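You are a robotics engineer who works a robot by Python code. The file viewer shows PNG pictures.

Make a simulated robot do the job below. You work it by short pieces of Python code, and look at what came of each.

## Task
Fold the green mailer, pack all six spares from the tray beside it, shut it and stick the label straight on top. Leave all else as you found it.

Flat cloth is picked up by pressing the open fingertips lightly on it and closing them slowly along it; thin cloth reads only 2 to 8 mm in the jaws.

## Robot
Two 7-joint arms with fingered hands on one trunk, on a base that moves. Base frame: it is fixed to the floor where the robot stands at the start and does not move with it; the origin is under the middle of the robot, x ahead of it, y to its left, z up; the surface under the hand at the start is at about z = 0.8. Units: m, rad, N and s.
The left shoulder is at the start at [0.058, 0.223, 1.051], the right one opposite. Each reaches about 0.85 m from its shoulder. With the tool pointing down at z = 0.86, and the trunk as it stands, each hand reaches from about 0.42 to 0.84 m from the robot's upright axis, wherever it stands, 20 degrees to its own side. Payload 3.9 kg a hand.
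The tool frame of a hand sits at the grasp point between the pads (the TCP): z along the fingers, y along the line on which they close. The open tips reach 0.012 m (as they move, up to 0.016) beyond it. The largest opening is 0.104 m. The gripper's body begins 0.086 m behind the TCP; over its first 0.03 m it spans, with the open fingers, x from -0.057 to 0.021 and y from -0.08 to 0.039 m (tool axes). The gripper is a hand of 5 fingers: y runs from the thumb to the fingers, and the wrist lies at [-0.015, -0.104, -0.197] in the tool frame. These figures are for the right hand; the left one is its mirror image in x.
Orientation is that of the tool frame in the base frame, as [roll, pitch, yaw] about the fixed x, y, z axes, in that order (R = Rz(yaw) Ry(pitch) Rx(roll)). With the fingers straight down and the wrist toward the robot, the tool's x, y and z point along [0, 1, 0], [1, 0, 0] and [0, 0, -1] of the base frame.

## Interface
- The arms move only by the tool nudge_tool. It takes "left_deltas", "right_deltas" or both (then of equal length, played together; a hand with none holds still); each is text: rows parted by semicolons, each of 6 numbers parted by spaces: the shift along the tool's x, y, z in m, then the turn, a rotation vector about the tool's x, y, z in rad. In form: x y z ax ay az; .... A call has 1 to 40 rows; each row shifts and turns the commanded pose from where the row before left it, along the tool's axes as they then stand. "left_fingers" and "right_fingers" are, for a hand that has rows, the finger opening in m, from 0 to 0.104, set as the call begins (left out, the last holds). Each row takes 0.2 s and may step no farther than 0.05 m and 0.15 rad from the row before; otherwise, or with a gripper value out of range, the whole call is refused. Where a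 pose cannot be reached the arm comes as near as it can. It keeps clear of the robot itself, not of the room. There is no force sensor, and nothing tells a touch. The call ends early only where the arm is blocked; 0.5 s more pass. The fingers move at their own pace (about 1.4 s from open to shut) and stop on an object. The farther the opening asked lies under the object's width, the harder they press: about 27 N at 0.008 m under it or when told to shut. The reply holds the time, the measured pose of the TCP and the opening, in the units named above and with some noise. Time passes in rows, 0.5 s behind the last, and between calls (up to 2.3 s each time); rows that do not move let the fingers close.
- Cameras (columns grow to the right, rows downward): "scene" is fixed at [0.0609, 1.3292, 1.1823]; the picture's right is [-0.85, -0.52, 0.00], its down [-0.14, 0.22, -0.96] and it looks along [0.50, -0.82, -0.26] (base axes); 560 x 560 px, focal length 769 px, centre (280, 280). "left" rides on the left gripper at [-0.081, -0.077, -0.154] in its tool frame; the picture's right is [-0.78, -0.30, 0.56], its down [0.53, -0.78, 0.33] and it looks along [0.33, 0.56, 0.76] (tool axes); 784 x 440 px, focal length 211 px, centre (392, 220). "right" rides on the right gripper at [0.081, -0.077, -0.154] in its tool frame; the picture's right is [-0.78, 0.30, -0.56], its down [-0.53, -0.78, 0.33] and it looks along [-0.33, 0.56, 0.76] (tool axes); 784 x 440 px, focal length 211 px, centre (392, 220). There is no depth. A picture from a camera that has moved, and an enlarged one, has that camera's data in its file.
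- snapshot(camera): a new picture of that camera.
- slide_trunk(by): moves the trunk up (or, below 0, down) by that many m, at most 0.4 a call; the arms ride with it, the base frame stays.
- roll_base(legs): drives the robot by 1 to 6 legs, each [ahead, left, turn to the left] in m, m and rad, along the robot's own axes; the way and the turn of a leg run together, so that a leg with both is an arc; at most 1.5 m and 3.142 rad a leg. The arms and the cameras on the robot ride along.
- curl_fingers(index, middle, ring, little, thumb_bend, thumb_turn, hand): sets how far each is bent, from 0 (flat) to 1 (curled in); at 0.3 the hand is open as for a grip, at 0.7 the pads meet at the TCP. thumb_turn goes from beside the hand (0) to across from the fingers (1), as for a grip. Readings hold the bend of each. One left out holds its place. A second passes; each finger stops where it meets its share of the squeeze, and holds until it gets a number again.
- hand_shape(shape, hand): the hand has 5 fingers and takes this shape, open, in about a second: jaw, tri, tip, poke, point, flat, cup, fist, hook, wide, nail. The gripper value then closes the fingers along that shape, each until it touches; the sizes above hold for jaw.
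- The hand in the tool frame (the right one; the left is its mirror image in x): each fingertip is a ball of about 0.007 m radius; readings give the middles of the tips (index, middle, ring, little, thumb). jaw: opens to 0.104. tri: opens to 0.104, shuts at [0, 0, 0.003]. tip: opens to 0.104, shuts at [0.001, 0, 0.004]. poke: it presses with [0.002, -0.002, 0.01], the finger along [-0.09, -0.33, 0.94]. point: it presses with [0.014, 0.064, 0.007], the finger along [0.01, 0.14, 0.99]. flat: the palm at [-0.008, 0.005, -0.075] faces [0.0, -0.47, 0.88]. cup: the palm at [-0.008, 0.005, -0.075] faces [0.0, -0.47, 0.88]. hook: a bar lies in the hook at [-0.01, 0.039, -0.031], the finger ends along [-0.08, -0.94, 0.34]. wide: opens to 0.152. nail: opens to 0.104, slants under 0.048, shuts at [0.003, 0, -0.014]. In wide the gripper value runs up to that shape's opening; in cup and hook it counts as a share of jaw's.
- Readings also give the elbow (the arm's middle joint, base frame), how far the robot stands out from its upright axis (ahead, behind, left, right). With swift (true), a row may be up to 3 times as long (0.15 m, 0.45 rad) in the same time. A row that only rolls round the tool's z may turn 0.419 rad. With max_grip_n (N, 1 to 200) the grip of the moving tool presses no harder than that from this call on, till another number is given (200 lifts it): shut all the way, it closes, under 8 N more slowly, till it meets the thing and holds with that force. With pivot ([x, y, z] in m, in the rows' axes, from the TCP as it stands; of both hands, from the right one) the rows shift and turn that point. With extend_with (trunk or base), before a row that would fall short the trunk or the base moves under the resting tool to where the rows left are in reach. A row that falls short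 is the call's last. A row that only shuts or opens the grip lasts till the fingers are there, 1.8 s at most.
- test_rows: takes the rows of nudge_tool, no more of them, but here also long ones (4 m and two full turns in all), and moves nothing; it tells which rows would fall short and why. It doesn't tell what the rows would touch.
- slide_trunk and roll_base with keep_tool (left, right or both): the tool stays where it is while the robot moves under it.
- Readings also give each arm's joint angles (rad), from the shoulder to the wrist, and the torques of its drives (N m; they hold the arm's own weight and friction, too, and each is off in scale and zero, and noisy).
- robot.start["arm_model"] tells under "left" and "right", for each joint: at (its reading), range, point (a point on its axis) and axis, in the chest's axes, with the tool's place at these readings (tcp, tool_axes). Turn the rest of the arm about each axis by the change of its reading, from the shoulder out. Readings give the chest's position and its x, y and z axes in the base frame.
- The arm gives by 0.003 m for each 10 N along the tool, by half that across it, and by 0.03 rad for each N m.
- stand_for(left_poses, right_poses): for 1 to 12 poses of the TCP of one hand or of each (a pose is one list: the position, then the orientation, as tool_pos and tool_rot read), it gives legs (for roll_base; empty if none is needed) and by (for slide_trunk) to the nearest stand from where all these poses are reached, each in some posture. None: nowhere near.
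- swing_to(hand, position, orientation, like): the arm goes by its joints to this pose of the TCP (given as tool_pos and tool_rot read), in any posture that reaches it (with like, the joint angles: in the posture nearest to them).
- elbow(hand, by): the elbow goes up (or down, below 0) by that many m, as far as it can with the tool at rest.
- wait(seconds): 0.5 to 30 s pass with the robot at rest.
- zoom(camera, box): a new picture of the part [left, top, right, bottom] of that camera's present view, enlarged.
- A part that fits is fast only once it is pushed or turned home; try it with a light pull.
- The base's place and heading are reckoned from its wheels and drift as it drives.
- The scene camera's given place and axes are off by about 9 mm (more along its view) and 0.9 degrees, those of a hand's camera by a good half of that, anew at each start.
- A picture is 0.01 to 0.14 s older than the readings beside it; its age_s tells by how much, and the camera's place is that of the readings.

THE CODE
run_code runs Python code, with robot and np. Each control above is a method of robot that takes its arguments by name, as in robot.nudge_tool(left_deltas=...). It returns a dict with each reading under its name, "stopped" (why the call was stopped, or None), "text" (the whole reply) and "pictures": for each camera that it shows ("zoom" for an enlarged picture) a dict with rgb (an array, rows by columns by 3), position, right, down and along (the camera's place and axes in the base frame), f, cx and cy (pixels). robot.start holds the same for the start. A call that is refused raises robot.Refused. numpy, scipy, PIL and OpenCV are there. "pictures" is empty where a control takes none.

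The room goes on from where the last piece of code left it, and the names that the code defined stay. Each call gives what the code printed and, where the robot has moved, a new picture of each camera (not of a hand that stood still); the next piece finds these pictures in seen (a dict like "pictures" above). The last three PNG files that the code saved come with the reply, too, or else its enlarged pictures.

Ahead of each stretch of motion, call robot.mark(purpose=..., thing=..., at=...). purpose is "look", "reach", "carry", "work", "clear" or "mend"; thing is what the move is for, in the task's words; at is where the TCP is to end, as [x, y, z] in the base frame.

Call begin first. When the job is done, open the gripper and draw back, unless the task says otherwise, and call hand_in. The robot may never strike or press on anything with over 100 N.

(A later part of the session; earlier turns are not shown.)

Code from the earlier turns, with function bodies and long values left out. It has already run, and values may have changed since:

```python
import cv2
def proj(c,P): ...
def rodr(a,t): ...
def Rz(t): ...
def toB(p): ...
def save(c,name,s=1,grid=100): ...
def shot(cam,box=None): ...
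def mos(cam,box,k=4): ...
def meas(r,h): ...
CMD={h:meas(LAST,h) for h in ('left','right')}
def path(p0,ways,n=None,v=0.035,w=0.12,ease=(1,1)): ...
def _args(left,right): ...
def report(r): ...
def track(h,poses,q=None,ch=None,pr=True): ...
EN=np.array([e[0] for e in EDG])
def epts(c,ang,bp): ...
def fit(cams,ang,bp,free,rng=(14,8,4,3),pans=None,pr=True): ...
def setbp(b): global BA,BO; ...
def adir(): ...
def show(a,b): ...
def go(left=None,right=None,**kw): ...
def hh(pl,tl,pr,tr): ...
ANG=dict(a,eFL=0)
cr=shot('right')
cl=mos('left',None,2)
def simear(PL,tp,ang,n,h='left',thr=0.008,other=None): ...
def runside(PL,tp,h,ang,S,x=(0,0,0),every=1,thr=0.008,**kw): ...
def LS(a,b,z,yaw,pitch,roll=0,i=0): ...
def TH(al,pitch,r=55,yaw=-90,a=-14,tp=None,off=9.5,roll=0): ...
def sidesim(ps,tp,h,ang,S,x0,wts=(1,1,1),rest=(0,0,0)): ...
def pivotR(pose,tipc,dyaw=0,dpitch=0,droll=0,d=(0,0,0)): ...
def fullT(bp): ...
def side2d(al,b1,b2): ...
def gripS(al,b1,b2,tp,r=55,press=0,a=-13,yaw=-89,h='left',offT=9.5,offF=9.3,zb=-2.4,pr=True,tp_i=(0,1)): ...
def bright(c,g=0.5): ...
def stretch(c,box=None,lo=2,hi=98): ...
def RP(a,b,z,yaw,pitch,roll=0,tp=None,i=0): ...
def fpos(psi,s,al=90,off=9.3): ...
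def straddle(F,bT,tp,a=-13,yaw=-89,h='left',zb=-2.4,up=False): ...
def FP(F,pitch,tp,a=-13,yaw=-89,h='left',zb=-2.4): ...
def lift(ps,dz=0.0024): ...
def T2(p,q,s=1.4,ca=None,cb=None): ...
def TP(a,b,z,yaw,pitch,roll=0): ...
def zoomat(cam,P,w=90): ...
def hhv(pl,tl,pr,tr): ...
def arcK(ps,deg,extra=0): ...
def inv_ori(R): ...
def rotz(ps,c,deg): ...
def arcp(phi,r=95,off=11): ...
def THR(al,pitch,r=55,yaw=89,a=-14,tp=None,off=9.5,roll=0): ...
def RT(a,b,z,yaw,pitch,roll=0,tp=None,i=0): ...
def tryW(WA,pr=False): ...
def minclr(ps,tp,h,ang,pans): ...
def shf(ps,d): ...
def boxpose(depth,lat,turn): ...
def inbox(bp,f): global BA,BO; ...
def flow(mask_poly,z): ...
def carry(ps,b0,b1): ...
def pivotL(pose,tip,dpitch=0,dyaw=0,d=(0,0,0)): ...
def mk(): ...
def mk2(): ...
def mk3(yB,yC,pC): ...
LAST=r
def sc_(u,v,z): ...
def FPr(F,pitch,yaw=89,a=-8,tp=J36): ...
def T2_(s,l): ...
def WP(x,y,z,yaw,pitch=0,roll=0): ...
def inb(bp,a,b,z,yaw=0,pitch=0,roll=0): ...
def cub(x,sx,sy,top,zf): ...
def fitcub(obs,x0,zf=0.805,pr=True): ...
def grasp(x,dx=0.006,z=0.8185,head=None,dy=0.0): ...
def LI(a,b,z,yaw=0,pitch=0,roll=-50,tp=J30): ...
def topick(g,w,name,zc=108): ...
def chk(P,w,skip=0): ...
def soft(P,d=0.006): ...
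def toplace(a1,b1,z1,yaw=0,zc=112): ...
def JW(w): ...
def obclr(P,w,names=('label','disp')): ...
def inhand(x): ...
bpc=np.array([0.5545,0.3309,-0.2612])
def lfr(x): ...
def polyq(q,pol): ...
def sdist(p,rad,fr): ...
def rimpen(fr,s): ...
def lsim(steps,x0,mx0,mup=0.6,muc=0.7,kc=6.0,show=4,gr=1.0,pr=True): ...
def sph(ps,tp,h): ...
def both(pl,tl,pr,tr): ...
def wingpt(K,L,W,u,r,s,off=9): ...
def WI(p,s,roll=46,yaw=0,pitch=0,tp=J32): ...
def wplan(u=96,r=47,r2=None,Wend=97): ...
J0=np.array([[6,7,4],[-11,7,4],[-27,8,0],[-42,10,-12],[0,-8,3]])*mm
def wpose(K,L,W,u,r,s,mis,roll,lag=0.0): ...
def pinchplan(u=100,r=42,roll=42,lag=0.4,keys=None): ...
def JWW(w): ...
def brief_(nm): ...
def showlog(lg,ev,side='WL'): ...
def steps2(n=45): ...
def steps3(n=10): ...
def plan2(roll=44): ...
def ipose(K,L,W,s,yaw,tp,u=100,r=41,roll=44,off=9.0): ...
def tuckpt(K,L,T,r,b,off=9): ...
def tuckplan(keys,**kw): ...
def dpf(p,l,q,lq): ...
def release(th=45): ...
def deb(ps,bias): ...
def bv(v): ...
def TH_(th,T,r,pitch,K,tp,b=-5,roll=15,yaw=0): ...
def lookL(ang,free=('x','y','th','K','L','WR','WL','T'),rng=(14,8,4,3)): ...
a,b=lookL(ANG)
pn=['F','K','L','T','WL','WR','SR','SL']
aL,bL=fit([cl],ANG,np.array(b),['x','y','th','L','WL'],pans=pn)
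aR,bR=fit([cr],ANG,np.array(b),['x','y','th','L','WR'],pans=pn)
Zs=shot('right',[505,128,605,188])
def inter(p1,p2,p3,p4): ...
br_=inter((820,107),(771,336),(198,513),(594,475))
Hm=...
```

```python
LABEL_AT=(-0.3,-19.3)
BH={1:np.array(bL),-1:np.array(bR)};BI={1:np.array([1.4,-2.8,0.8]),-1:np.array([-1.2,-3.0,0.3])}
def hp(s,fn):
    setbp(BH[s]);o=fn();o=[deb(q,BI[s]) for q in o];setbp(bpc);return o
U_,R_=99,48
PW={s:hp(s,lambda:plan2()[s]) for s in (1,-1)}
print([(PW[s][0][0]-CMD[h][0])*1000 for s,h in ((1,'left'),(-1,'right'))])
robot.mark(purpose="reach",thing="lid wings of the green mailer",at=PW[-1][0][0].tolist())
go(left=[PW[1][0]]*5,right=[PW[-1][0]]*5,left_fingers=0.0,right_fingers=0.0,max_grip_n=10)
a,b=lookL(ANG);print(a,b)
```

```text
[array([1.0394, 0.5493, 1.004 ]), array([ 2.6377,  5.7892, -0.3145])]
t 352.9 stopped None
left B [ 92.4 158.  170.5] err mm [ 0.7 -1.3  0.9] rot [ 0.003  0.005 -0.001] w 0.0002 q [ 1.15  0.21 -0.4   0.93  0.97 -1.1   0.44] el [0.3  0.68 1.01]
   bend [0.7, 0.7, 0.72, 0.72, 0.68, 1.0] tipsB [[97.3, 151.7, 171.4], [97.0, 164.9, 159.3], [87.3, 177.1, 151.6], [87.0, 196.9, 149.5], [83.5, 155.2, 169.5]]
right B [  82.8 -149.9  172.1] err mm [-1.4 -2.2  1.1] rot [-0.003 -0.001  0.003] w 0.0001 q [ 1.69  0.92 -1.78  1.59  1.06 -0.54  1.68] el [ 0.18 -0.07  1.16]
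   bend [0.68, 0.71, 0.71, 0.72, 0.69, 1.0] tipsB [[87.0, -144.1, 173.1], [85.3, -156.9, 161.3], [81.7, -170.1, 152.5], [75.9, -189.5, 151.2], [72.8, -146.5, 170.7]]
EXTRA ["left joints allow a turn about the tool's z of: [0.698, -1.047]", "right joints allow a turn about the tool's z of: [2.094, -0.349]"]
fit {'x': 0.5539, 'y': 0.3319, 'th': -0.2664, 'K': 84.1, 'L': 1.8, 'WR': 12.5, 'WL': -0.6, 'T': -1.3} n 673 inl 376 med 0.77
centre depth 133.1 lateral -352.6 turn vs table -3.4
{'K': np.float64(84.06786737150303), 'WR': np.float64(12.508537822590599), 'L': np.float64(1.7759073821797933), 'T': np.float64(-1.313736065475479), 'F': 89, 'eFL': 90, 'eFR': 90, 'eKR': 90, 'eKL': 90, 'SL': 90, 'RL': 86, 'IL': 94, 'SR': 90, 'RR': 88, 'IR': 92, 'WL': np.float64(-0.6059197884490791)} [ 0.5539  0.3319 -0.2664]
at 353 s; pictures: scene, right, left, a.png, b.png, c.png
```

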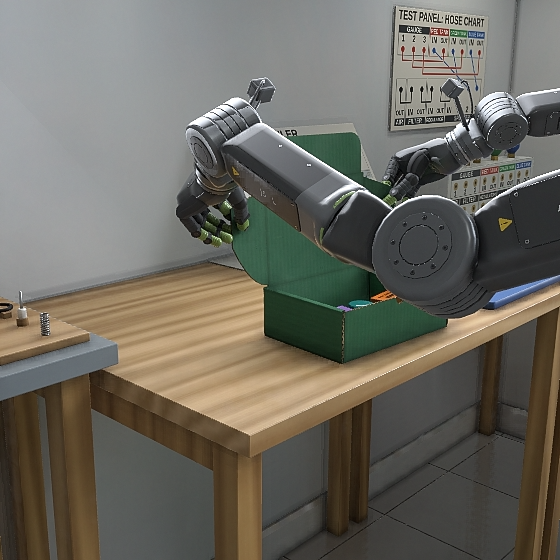

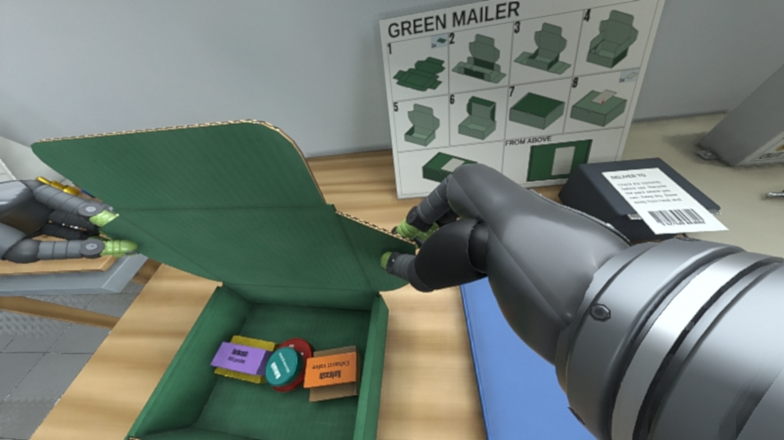

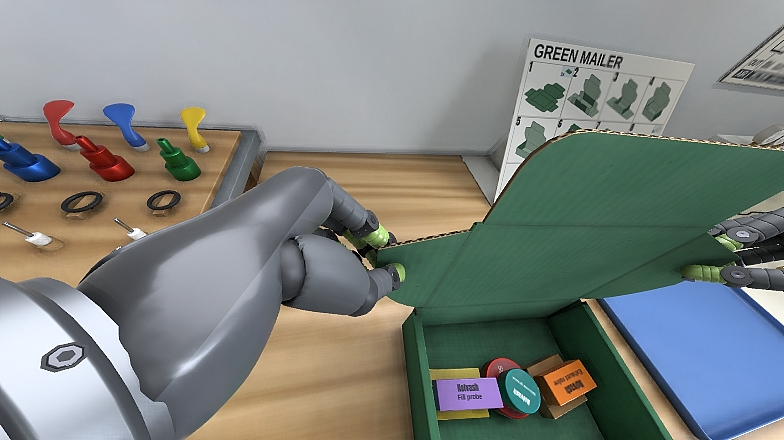

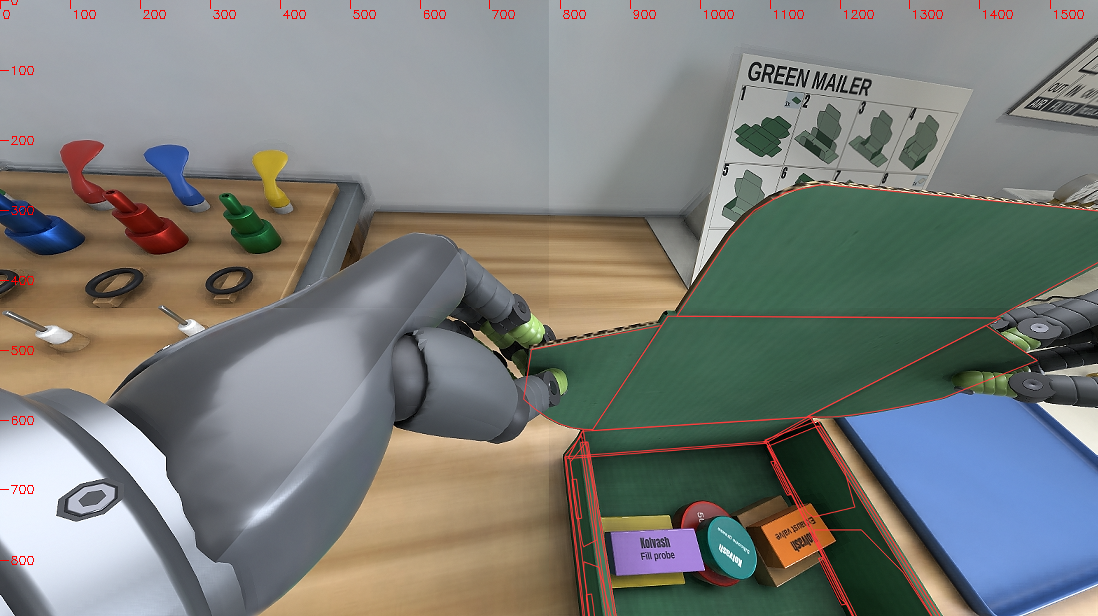

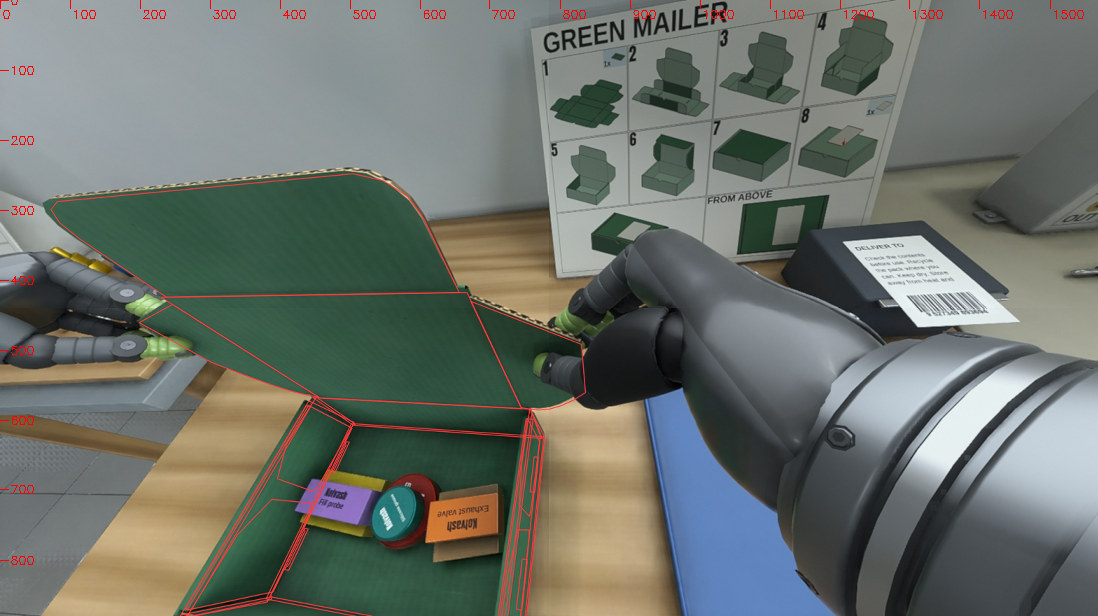

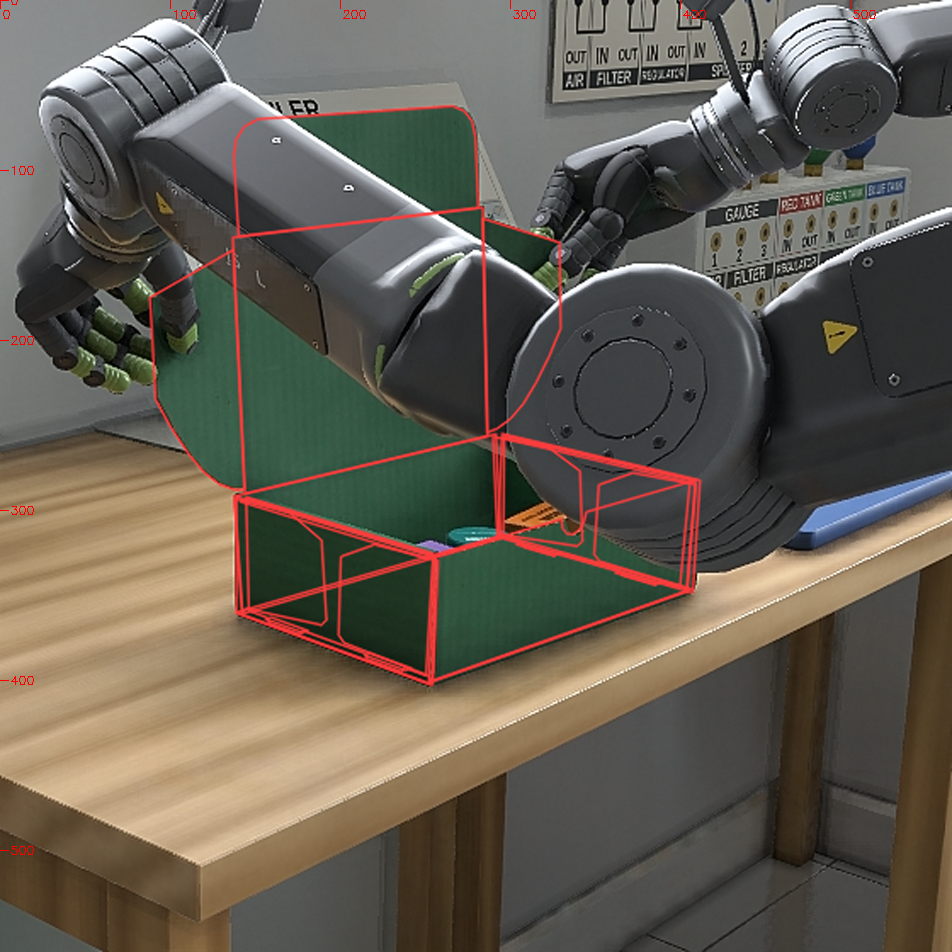

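```python
a_,b_=lookL(ANG)
print(a_,b_)
print([inv_ori(q[1]) if False else np.round(toB(q[0])*1000,1) for q in PW[1]]);print([np.round(toB(q[0])*1000,1) for q in PW[-1]])
print(np.round(toB(CMD['left'][0])*1000,1),np.round(toB(CMD['right'][0])*1000,1))
print({k:v for k,v in LAST.items() if k not in('pictures','text')})
```

```text
fit {'x': 0.554, 'y': 0.3318, 'th': -0.2661, 'K': 84.2, 'L': 1.7, 'WR': 12.6, 'WL': -0.6, 'T': -1.1} n 676 inl 377 med 0.79
centre depth 133.2 lateral -352.8 turn vs table -3.4
{'K': np.float64(84.15981988306284), 'WR': np.float64(12.611497770566924), 'L': np.float64(1.6663406551318376), 'T': np.float64(-1.136551530430005), 'F': 89, 'eFL': 90, 'eFR': 90, 'eKR': 90, 'eKL': 90, 'SL': 90, 'RL': 86, 'IL': 94, 'SR': 90, 'RR': 88, 'IR': 92, 'WL': np.float64(-0.6166637759729455)} [ 0.554   0.3318 -0.2661]
[array([ 91.7, 159.3, 169.6]), array([ 68.4, 155.3, 171.1]), array([ 41.5, 141.1, 170.3]), array([ 25.5, 119.2, 167.7])]
[array([  84.2, -147.7,  171. ]), array([  67.3, -142.8,  171.9]), array([  44.1, -130.4,  170.8]), array([  28.1, -108.4,  168.2])]
[ 91.7 159.3 169.6] [  84.2 -147.7  171. ]
{'stopped': None, 'time': 352.9, 'left_tool_pos': [0.6846, 0.4597, 0.9705], 'left_tool_rot': [-3.137, 0.763, 1.515], 'left_gripper_width': 0.0002, 'left_shape': 'jaw', 'left_bend': [0.7, 0.7, 0.72, 0.72, 0.68, 1.0], 'left_fingertips': [[-0.0058, 0.0035, 0.0043], [0.0119, 0.0059, 0.0041], [0.0273, -0.0011, 0.0], [0.0428, 0.0026, -0.0119], [0.0, -0.0093, 0.0014]], 'left_joint angles': [1.154, 0.208, -0.403, 0.929, 0.974, -1.103, 0.44], 'left_joint torques': [19.82, 0.38, 2.46, 6.62, 0.34, 0.77, -0.02], 'left_elbow': [0.3044, 0.6801, 1.015], 'right_tool_pos': [0.5958, 0.1647, 0.9721], 'right_tool_rot': [3.141, -0.767, 1.099], 'right_gripper_width': 0.0001, 'right_shape':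 'jaw', 'right_bend': [0.68, 0.71, 0.71, 0.72, 0.69, 1.0], 'right_fingertips': [[0.0054, 0.0029, 0.0038], [-0.012, 0.0039, 0.0034], [-0.028, 0.0031, 0.0003], [-0.0434, 0.0015, -0.0128], [-0.0001, -0.0105, 0.0019]], 'right_joint angles': [1.689, 0.925, -1.784, 1.593, 1.065, -0.536, 1.679], 'right_joint torques': [15.93, -2.17, 8.57, 0.48, -0.28, 0.8, -0.09], 'right_elbow': [0.1771, -0.0713, 1.1565], "left joints allow a turn about the tool's z of": [0.698, -1.047], "right joints allow a turn about the tool's z of": [2.094, -0.349], 'trunk travel left (down, up)': [-0.265, 0.127], 'robot x, y, heading': [-0.0342, 0.4191, -0.065], 'stands out': [0.762, 0.386, 0.35, 0.546], 'chest position': [-0.0445, 0.4169, 1.1498], 'chest axes': [[0.9961, -0.0627, -0.0626], [0.0629, 0.998, 0.0009], [0.0625, -0.0049, 0.998]]}
at 353 s; pictures: a.png, b.png, c.png
```

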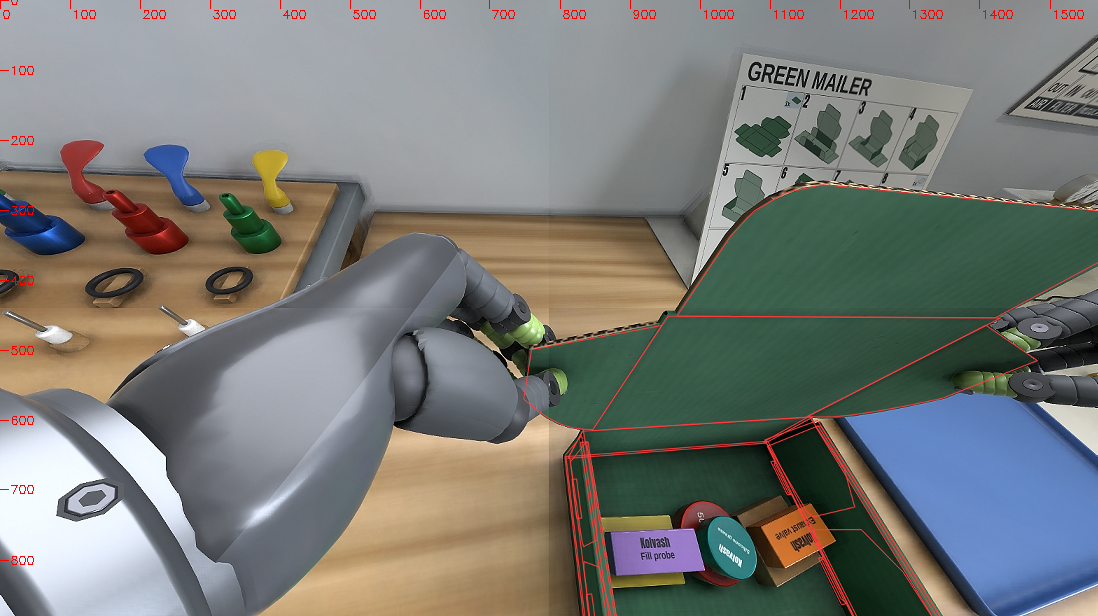

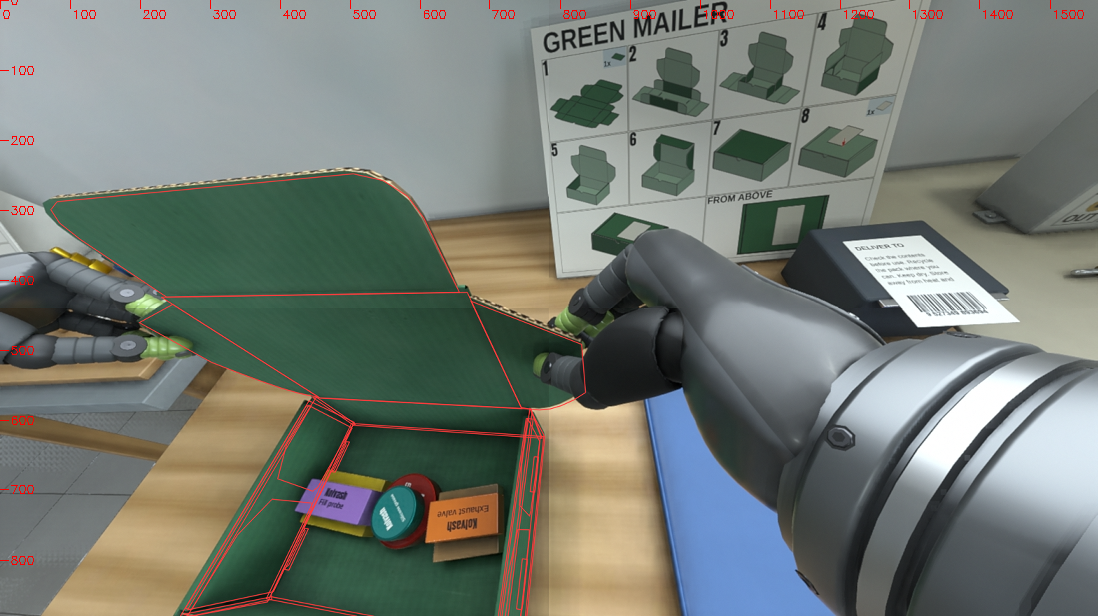

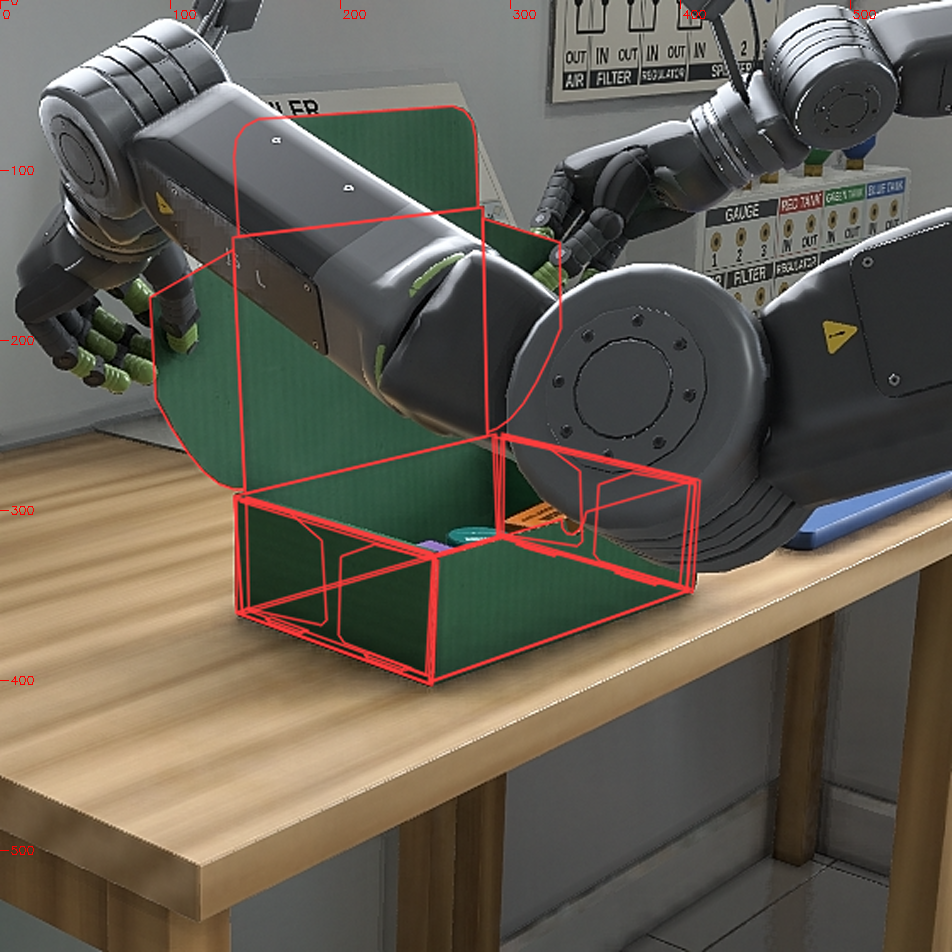

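```python
PL=path(PW[1][0],PW[1][1:],n=12);PR=path(PW[-1][0],PW[-1][1:],n=12)
r=robot.test_rows(**_args(PL,PR));print(r['text'][:600])
track('left',PL);track('right',PR)
print([hh(a,J0,b,J0) for a,b in zip(PL,PR)])
```

```text
every row is in reach
left fingertips at the last pose, as now bent (base frame): [[0.617, 0.434, 0.971], [0.612, 0.446, 0.959], [0.598, 0.452, 0.951], [0.588, 0.47, 0.949], [0.603, 0.43, 0.969]]
right fingertips at the last pose, as now bent (base frame): [[0.559, 0.217, 0.97], [0.547, 0.211, 0.959], [0.534, 0.207, 0.949], [0.515, 0.2, 0.948], [0.55, 0.227, 0.967]]
left ik err 0.0000 margin 0.60 q [ 0.9   0.24 -0.66  1.66  0.14 -1.41  1.67] elbow [0.26 0.69 0.95] wrist [0.44 0.49 1.1 ]
right ik err 0.0000 margin 0.30 q [ 1.11  0.56 -1.05  1.87  0.23 -1.7   2.29] elbow [0.22 0.01 1.01] wrist [0.38 0.26 1.1 ]
['index3-index3 280', 'index3-index3 278', 'thumb3-thumb3 274', 'camera-camera 264', 'camera-camera 244', 'camera-camera 224', 'camera-camera 202', 'camera-camera 180', 'camera-camera 156', 'camera-camera 130', 'camera-camera 110', 'camera-camera 101']
at 353 s; pictures: scene
```

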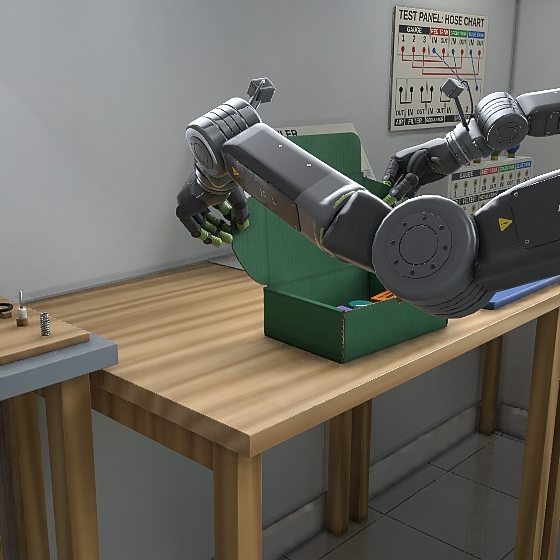

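```python
robot.mark(purpose='work',thing='side wings of the green mailer lid',at=[float(x) for x in PR[-1][0]])
r=go(PL,PR)
an=dict(ANG);an.update(K=88,L=5,WL=81,WR=81)
a_,b_=lookL(an)
print(r['left_gripper_width'],r['right_gripper_width'],r['left_fingertips'],r['right_fingertips'])
```

```text
t 355.8 stopped None
left B [ 26.8 120.7 171.3] err mm [1.4 1.5 3.6] rot [-0.009 -0.001 -0.006] w 0.0002 q [ 0.89  0.21 -0.62  1.66  0.1  -1.42  1.64] el [0.26 0.68 0.94]
   bend [0.68, 0.71, 0.72, 0.72, 0.68, 1.0] tipsB [[36.5, 120.4, 172.0], [23.6, 125.5, 161.1], [10.0, 131.7, 153.4], [-2.9, 146.2, 150.1], [23.9, 110.9, 170.2]]
right B [  27.5 -115.7  171.3] err mm [-0.5 -7.3  3.1] rot [-0.017  0.004  0.013] w 0.0001 q [ 1.59  0.67 -1.67  1.89  0.54 -1.55  2.7 ] el [ 0.23 -0.01  1.14]
   bend [0.65, 0.71, 0.71, 0.72, 0.69, 1.0] tipsB [[37.9, -115.6, 171.8], [25.1, -121.1, 161.5], [12.9, -128.7, 152.1], [-4.0, -140.5, 150.2], [25.3, -107.0, 170.6]]
EXTRA ["left joints allow a turn about the tool's z of: [1.396, -2.094]", "right joints allow a turn about the tool's z of: [1.047, -6.283]"]
fit {'x': 0.5457, 'y': 0.3378, 'th': -0.2776, 'K': 85.9, 'L': 5.0, 'WR': 74.5, 'WL': 77.9, 'T': -12.2} n 586 inl 297 med 0.98
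centre depth 123.8 lateral -348.6 turn vs table -4.0
0.0002 0.0001 [[-0.0062, 0.0055, 0.005], [0.011, 0.0019, 0.0035], [0.0268, -0.0013, -0.0011], [0.0428, 0.0026, -0.0119], [-0.0018, -0.0096, 0.0032]] [[0.0064, 0.006, 0.0056], [-0.0105, 0.0029, 0.0034], [-0.0273, 0.0019, 0.0002], [-0.0434, 0.0015, -0.0128], [0.0019, -0.0084, 0.0028]]
at 356 s; pictures: scene, right, left, a.png, b.png, c.png
```

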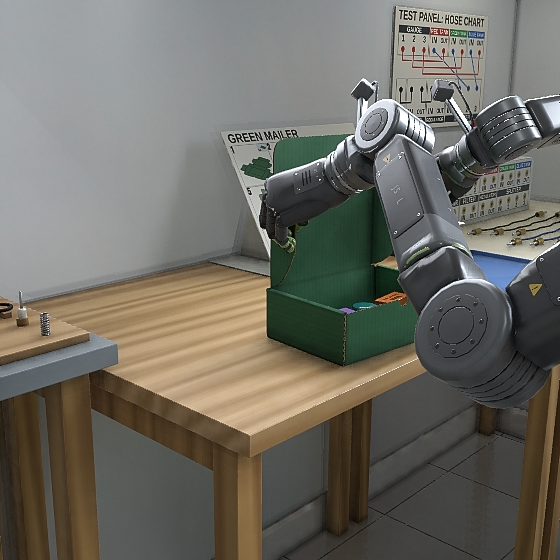

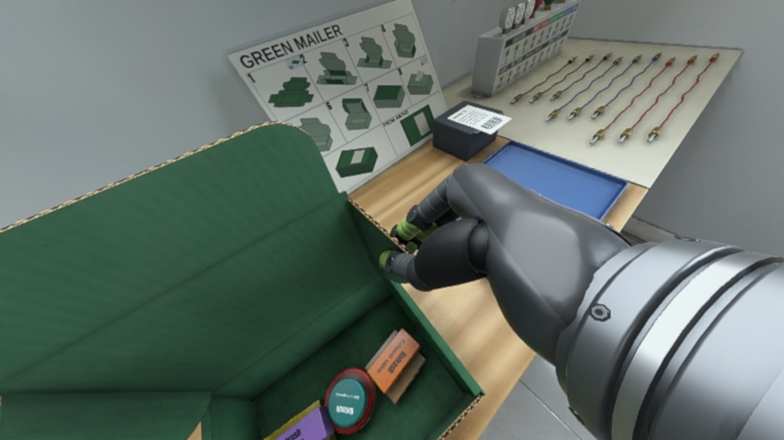

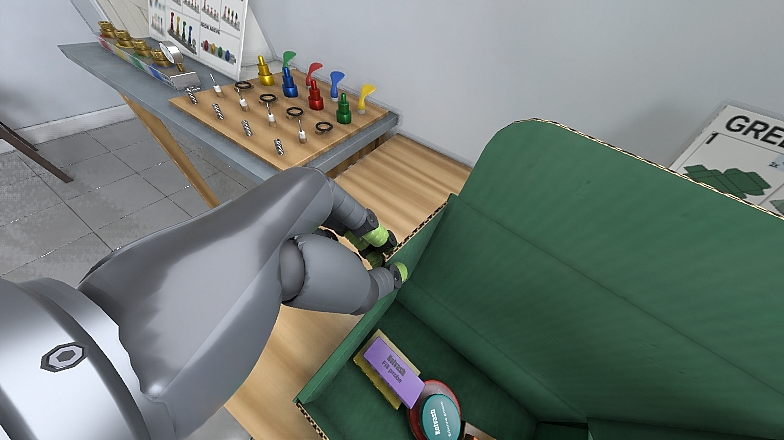

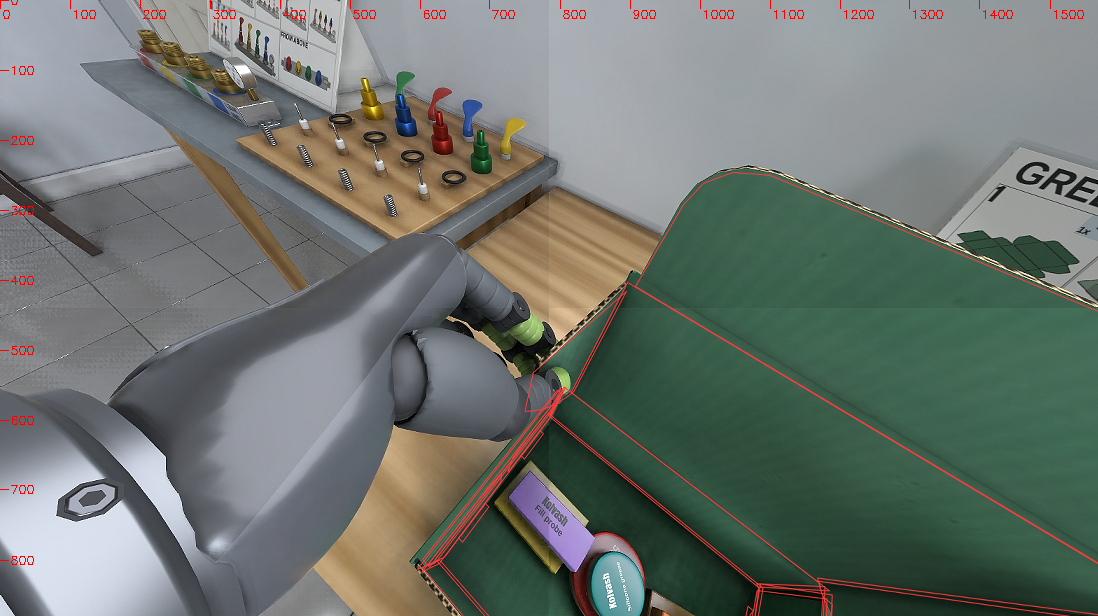

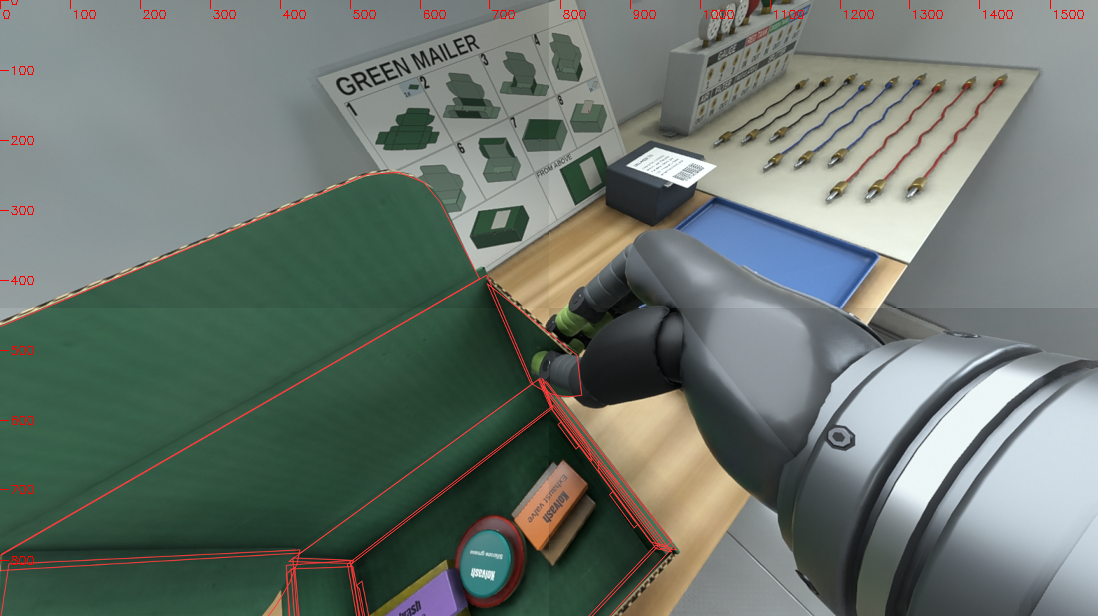

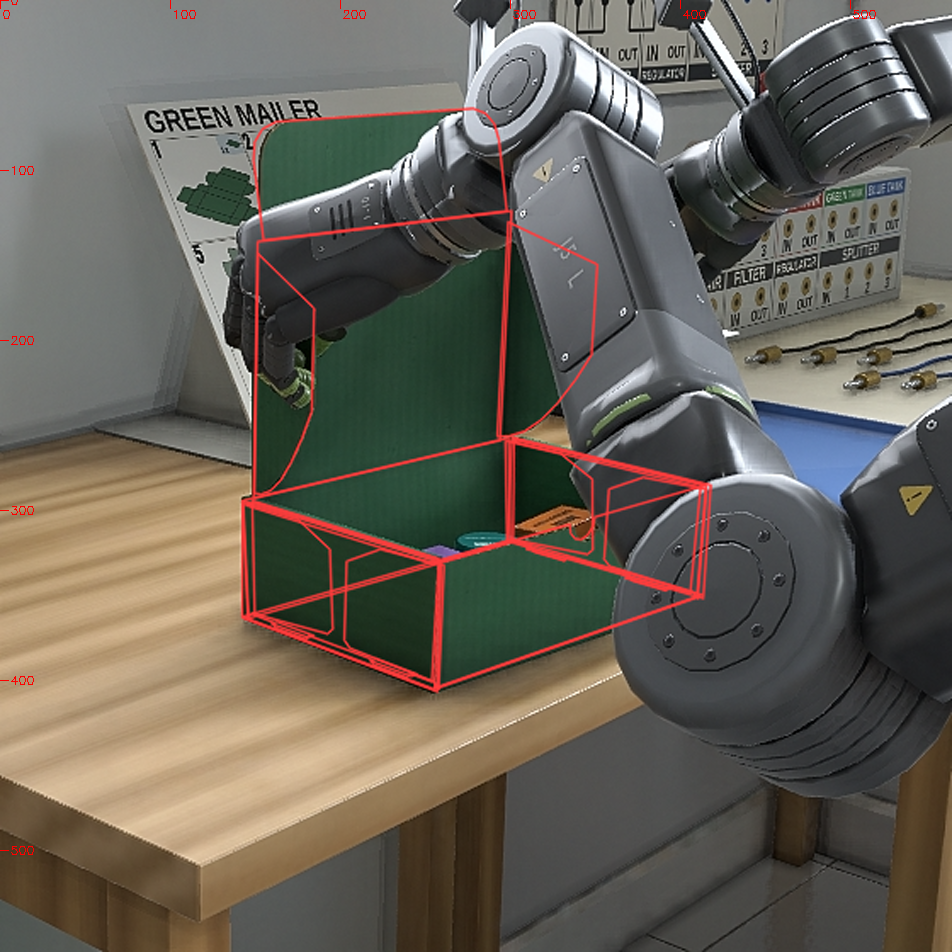

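```python
r=robot.wait(seconds=0.5);LAST=r;report(r)
print(r['left_joint torques'],r['right_joint torques'])
for h in ('left','right'):
    print(h,np.round(toB(meas(r,h)[0])*1000,1),np.round(toB(CMD[h][0])*1000,1))
cl,cr,cs=mos('left',None,2),mos('right',None,2),shot('scene',[170,90,550,470])
for cams,nm in (([cl],'L'),([cr],'R'),([cs],'S'),([cl,cr,cs],'all')):
    print(nm)
    aa,bb=fit(cams,a_,b_,['x','y','th','K','L','WR','WL','T'],rng=(14,8,4,3),pans=['F','K','L','T','WL','WR','SR','SL'])
show(aa,bb)
```

```text
t 356.3 stopped None
left B [ 26.7 120.6 171.3] err mm [1.2 1.4 3.6] rot [-0.009 -0.001 -0.006] w 0.0002 q [ 0.89  0.21 -0.62  1.66  0.1  -1.42  1.64] el [0.26 0.68 0.94]
   bend [0.68, 0.71, 0.72, 0.72, 0.68, 1.0] tipsB [[36.3, 120.2, 172.0], [23.4, 125.4, 161.1], [9.9, 131.5, 153.4], [-3.0, 146.0, 150.1], [23.7, 110.8, 170.2]]
right B [  27.6 -115.7  171.2] err mm [-0.5 -7.3  3. ] rot [-0.017  0.004  0.013] w 0.0001 q [ 1.59  0.67 -1.66  1.89  0.54 -1.55  2.7 ] el [ 0.24 -0.01  1.14]
   bend [0.65, 0.71, 0.71, 0.72, 0.69, 1.0] tipsB [[38.0, -115.6, 171.7], [25.2, -121.1, 161.4], [13.0, -128.7, 152.0], [-3.9, -140.4, 150.1], [25.4, -106.9, 170.5]]
[14.97, -3.79, 1.7, 5.88, 0.47, 1.05, -0.16] [14.34, -5.98, 6.84, 2.86, -0.04, 2.33, -0.35]
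left [ 26.7 120.6 171.3] [ 25.5 119.2 167.7]
right [  27.6 -115.7  171.2] [  28.1 -108.4  168.2]
L
fit {'x': 0.547, 'y': 0.3416, 'th': -0.2835, 'K': 87.2, 'L': 3.0, 'WR': 72.7, 'WL': 82.7, 'T': -22.4} n 176 inl 110 med 0.62
R
fit {'x': 0.5466, 'y': 0.3352, 'th': -0.2947, 'K': 101.1, 'L': -26.5, 'WR': 86.2, 'WL': 41.0, 'T': 12.3} n 155 inl 114 med 0.39
S
fit {'x': 0.5429, 'y': 0.3352, 'th': -0.3046, 'K': 81.7, 'L': 8.7, 'WR': 31.9, 'WL': 81.7, 'T': -1.7} n 297 inl 202 med 0.52
all
fit {'x': 0.5452, 'y': 0.3355, 'th': -0.2898, 'K': 84.0, 'L': 5.7, 'WR': 81.2, 'WL': 81.7, 'T': -4.4} n 566 inl 302 med 0.94
at 356 s; pictures: scene, a.png, b.png, c.png
```

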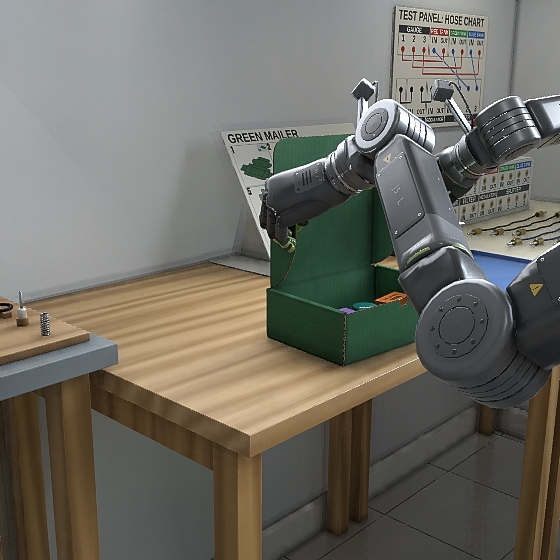

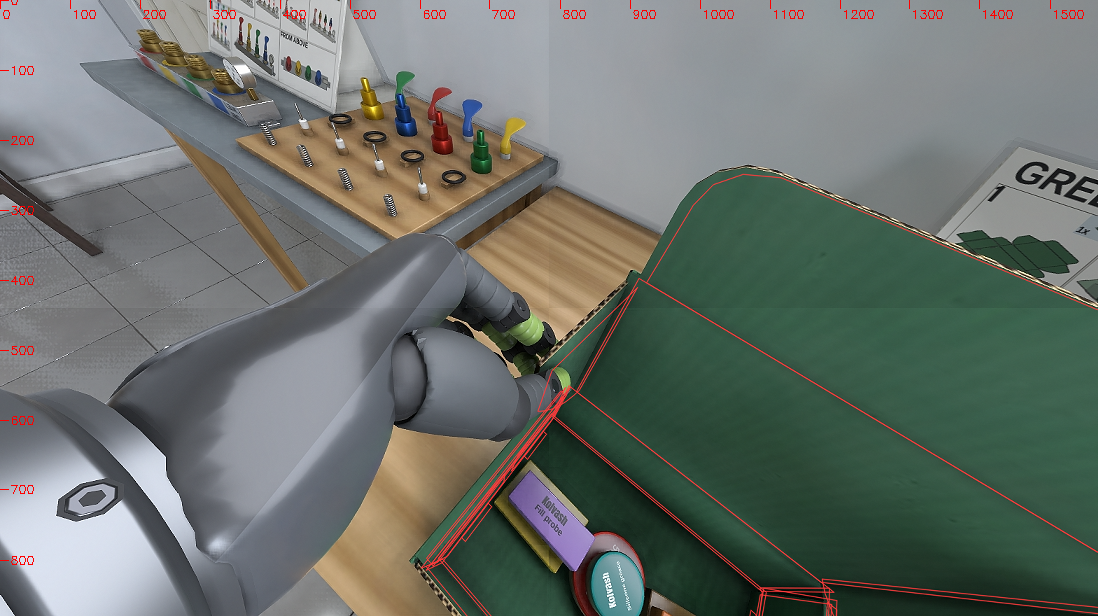

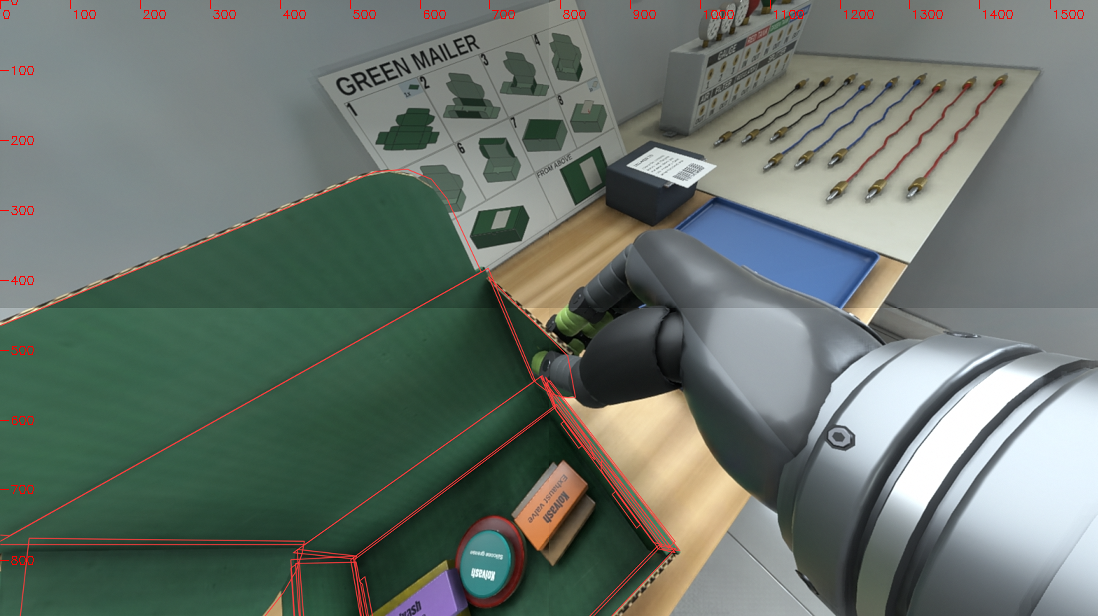

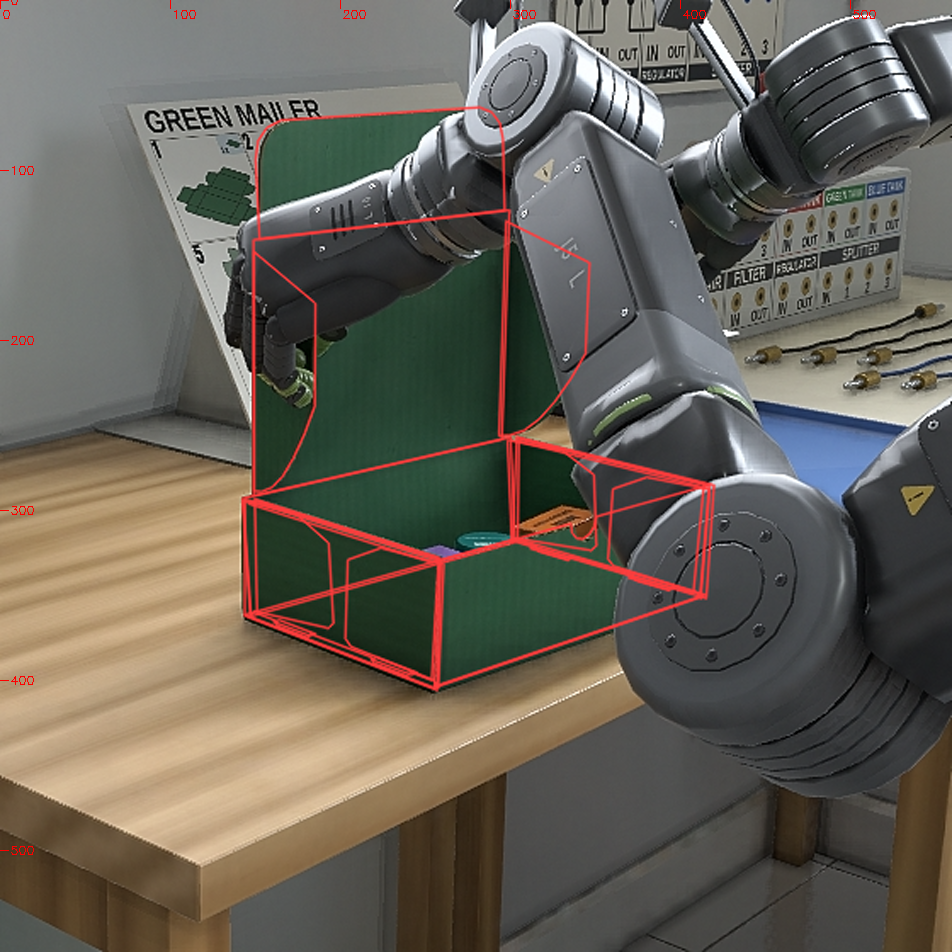

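```python
z1=shot('scene',[245,260,425,380]);save(z1,'a.png',1)
z2=shot('left',[270,150,520,440]);save(z2,'b.png',1)
z3=shot('right',[290,150,540,440]);save(z3,'c.png',1)
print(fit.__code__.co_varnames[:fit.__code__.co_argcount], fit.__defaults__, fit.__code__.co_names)
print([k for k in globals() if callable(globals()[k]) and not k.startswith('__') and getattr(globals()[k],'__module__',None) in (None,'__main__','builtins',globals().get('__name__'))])
```

```text
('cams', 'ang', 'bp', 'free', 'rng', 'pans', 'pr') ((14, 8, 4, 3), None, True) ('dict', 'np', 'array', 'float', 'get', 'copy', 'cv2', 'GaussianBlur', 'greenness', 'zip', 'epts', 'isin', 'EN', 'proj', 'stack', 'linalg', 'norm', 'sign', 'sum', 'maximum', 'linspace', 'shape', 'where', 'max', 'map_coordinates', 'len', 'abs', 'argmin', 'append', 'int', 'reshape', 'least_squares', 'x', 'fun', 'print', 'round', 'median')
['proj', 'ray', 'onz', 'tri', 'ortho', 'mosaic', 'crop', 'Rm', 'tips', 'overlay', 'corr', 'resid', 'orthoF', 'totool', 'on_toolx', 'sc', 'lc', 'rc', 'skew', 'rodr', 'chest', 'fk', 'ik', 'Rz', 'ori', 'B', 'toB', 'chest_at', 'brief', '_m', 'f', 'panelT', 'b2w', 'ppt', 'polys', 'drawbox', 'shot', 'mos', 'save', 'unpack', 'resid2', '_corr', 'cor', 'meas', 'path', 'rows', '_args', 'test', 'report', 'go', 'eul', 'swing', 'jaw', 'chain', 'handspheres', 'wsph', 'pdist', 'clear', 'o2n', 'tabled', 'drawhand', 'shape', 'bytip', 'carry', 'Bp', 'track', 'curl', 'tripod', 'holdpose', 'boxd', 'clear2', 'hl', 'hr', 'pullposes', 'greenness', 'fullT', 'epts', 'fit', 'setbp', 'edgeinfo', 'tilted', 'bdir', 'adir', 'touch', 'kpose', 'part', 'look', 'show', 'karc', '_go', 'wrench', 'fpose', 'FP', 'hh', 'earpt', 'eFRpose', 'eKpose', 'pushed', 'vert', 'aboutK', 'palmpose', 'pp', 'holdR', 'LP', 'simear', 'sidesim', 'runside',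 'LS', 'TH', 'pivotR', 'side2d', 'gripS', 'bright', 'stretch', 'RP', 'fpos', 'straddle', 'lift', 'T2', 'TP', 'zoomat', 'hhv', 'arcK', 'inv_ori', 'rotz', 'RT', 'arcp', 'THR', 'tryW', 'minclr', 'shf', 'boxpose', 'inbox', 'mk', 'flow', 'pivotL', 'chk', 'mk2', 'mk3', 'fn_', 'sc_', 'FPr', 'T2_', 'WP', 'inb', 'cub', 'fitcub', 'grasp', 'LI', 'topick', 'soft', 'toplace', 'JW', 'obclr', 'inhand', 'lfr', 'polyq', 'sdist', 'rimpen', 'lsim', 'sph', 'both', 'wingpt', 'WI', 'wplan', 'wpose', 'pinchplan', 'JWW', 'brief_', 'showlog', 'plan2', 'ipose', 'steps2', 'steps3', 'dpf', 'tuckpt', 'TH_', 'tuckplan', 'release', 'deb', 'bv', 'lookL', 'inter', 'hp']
at 356 s; pictures: a.png, b.png, c.png
```

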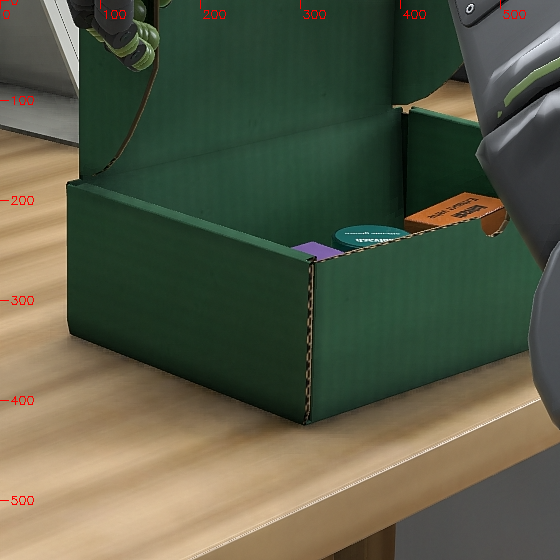

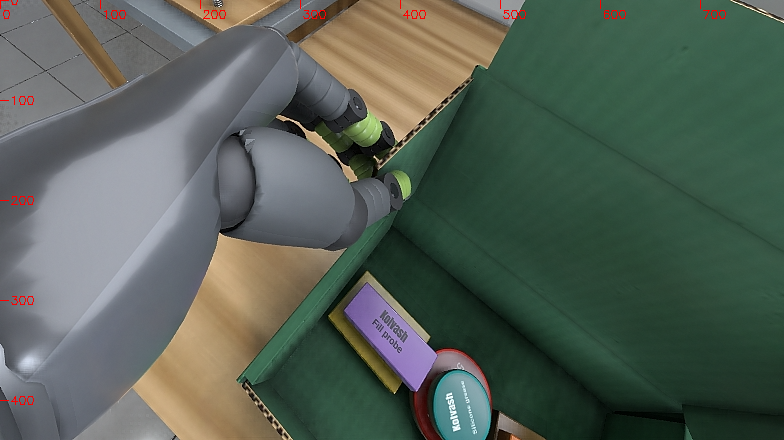

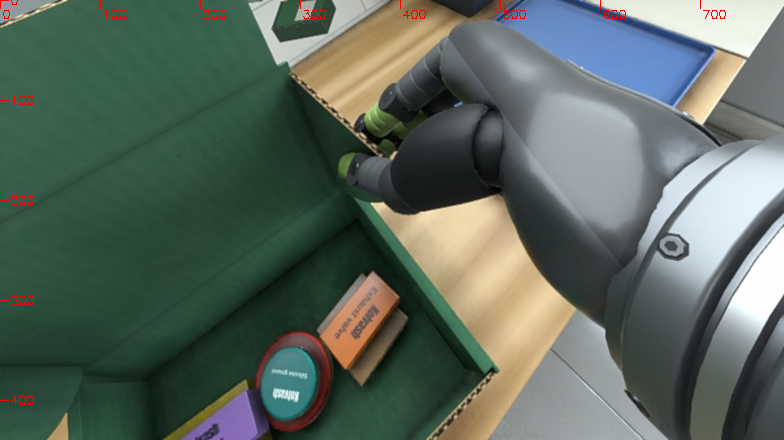

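```python
fullT_old=fullT
def fullT(bp):
    R=Rz(bp[2]);t=np.array([bp[0],bp[1],0.8])
    if len(bp)>4 and bp[4]!=0:
        Q=rodr(R[:,0],np.radians(bp[4]));c=t+R@np.array([0,-0.12 if bp[4]>0 else 0.12,0]);R=Q@R;t=Q@(t-c)+c
    if len(bp)>3 and bp[3]!=0:
        Q=rodr(R[:,1],-np.radians(bp[3]));c=t+R@np.array([-0.077 if bp[3]>0 else 0.077,0,0]);R=Q@R;t=Q@(t-c)+c
    return R,t
PA=['F','K','L','T','WL','WR','SR','SL']
an=dict(ANG);an.update(K=86,L=4,WL=79,WR=79,T=-3)
for st in ([0.547,0.337,-0.28,0.1,0.1],[0.547,0.337,-0.28,1,-1],[0.549,0.335,-0.27,-0.5,-1]):
    aa,bb=fit([cl,cr,cs],an,np.array(st),['x','y','th','tilt','roll','K','L','WR','WL','T'],rng=(14,8,4,3,3),pans=PA)
def draw2(c,ang,bp,col=(255,60,60)):
    d=dict(c);im=c['rgb'].copy();P,Tn,On,face=epts(c,ang,bp)
    ok=((P-c['position'])@c['along']>0.03)&np.isin(EN,PA)
    for p in P[ok]:
        u=proj(c,p);cv2.circle(im,(int(u[0]*16-8),int(u[1]*16-8)),20,col,-1,cv2.LINE_AA,4)
    d['rgb']=im;return d
save(draw2(cl,aa,bb),'a.png',0.8);save(draw2(cr,aa,bb),'b.png',0.8);save(draw2(cs,aa,bb),'c.png',1.7)
```

```text
fit {'x': 0.5456, 'y': 0.3369, 'th': -0.2819, 'tilt': 0.6795, 'roll': -0.0, 'K': 83.7, 'L': 9.4, 'WR': 76.0, 'WL': 76.6, 'T': -20.3} n 576 inl 321 med 0.88
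fit {'x': 0.5455, 'y': 0.3367, 'th': -0.2824, 'tilt': 0.7226, 'roll': -0.0, 'K': 83.7, 'L': 9.6, 'WR': 76.1, 'WL': 76.6, 'T': -20.8} n 572 inl 329 med 0.85
fit {'x': 0.5456, 'y': 0.3371, 'th': -0.282, 'tilt': 0.6425, 'roll': 0.0, 'K': 84.0, 'L': 9.0, 'WR': 75.7, 'WL': 76.7, 'T': -19.9} n 573 inl 306 med 0.91
at 356 s; pictures: a.png, b.png, c.png
```

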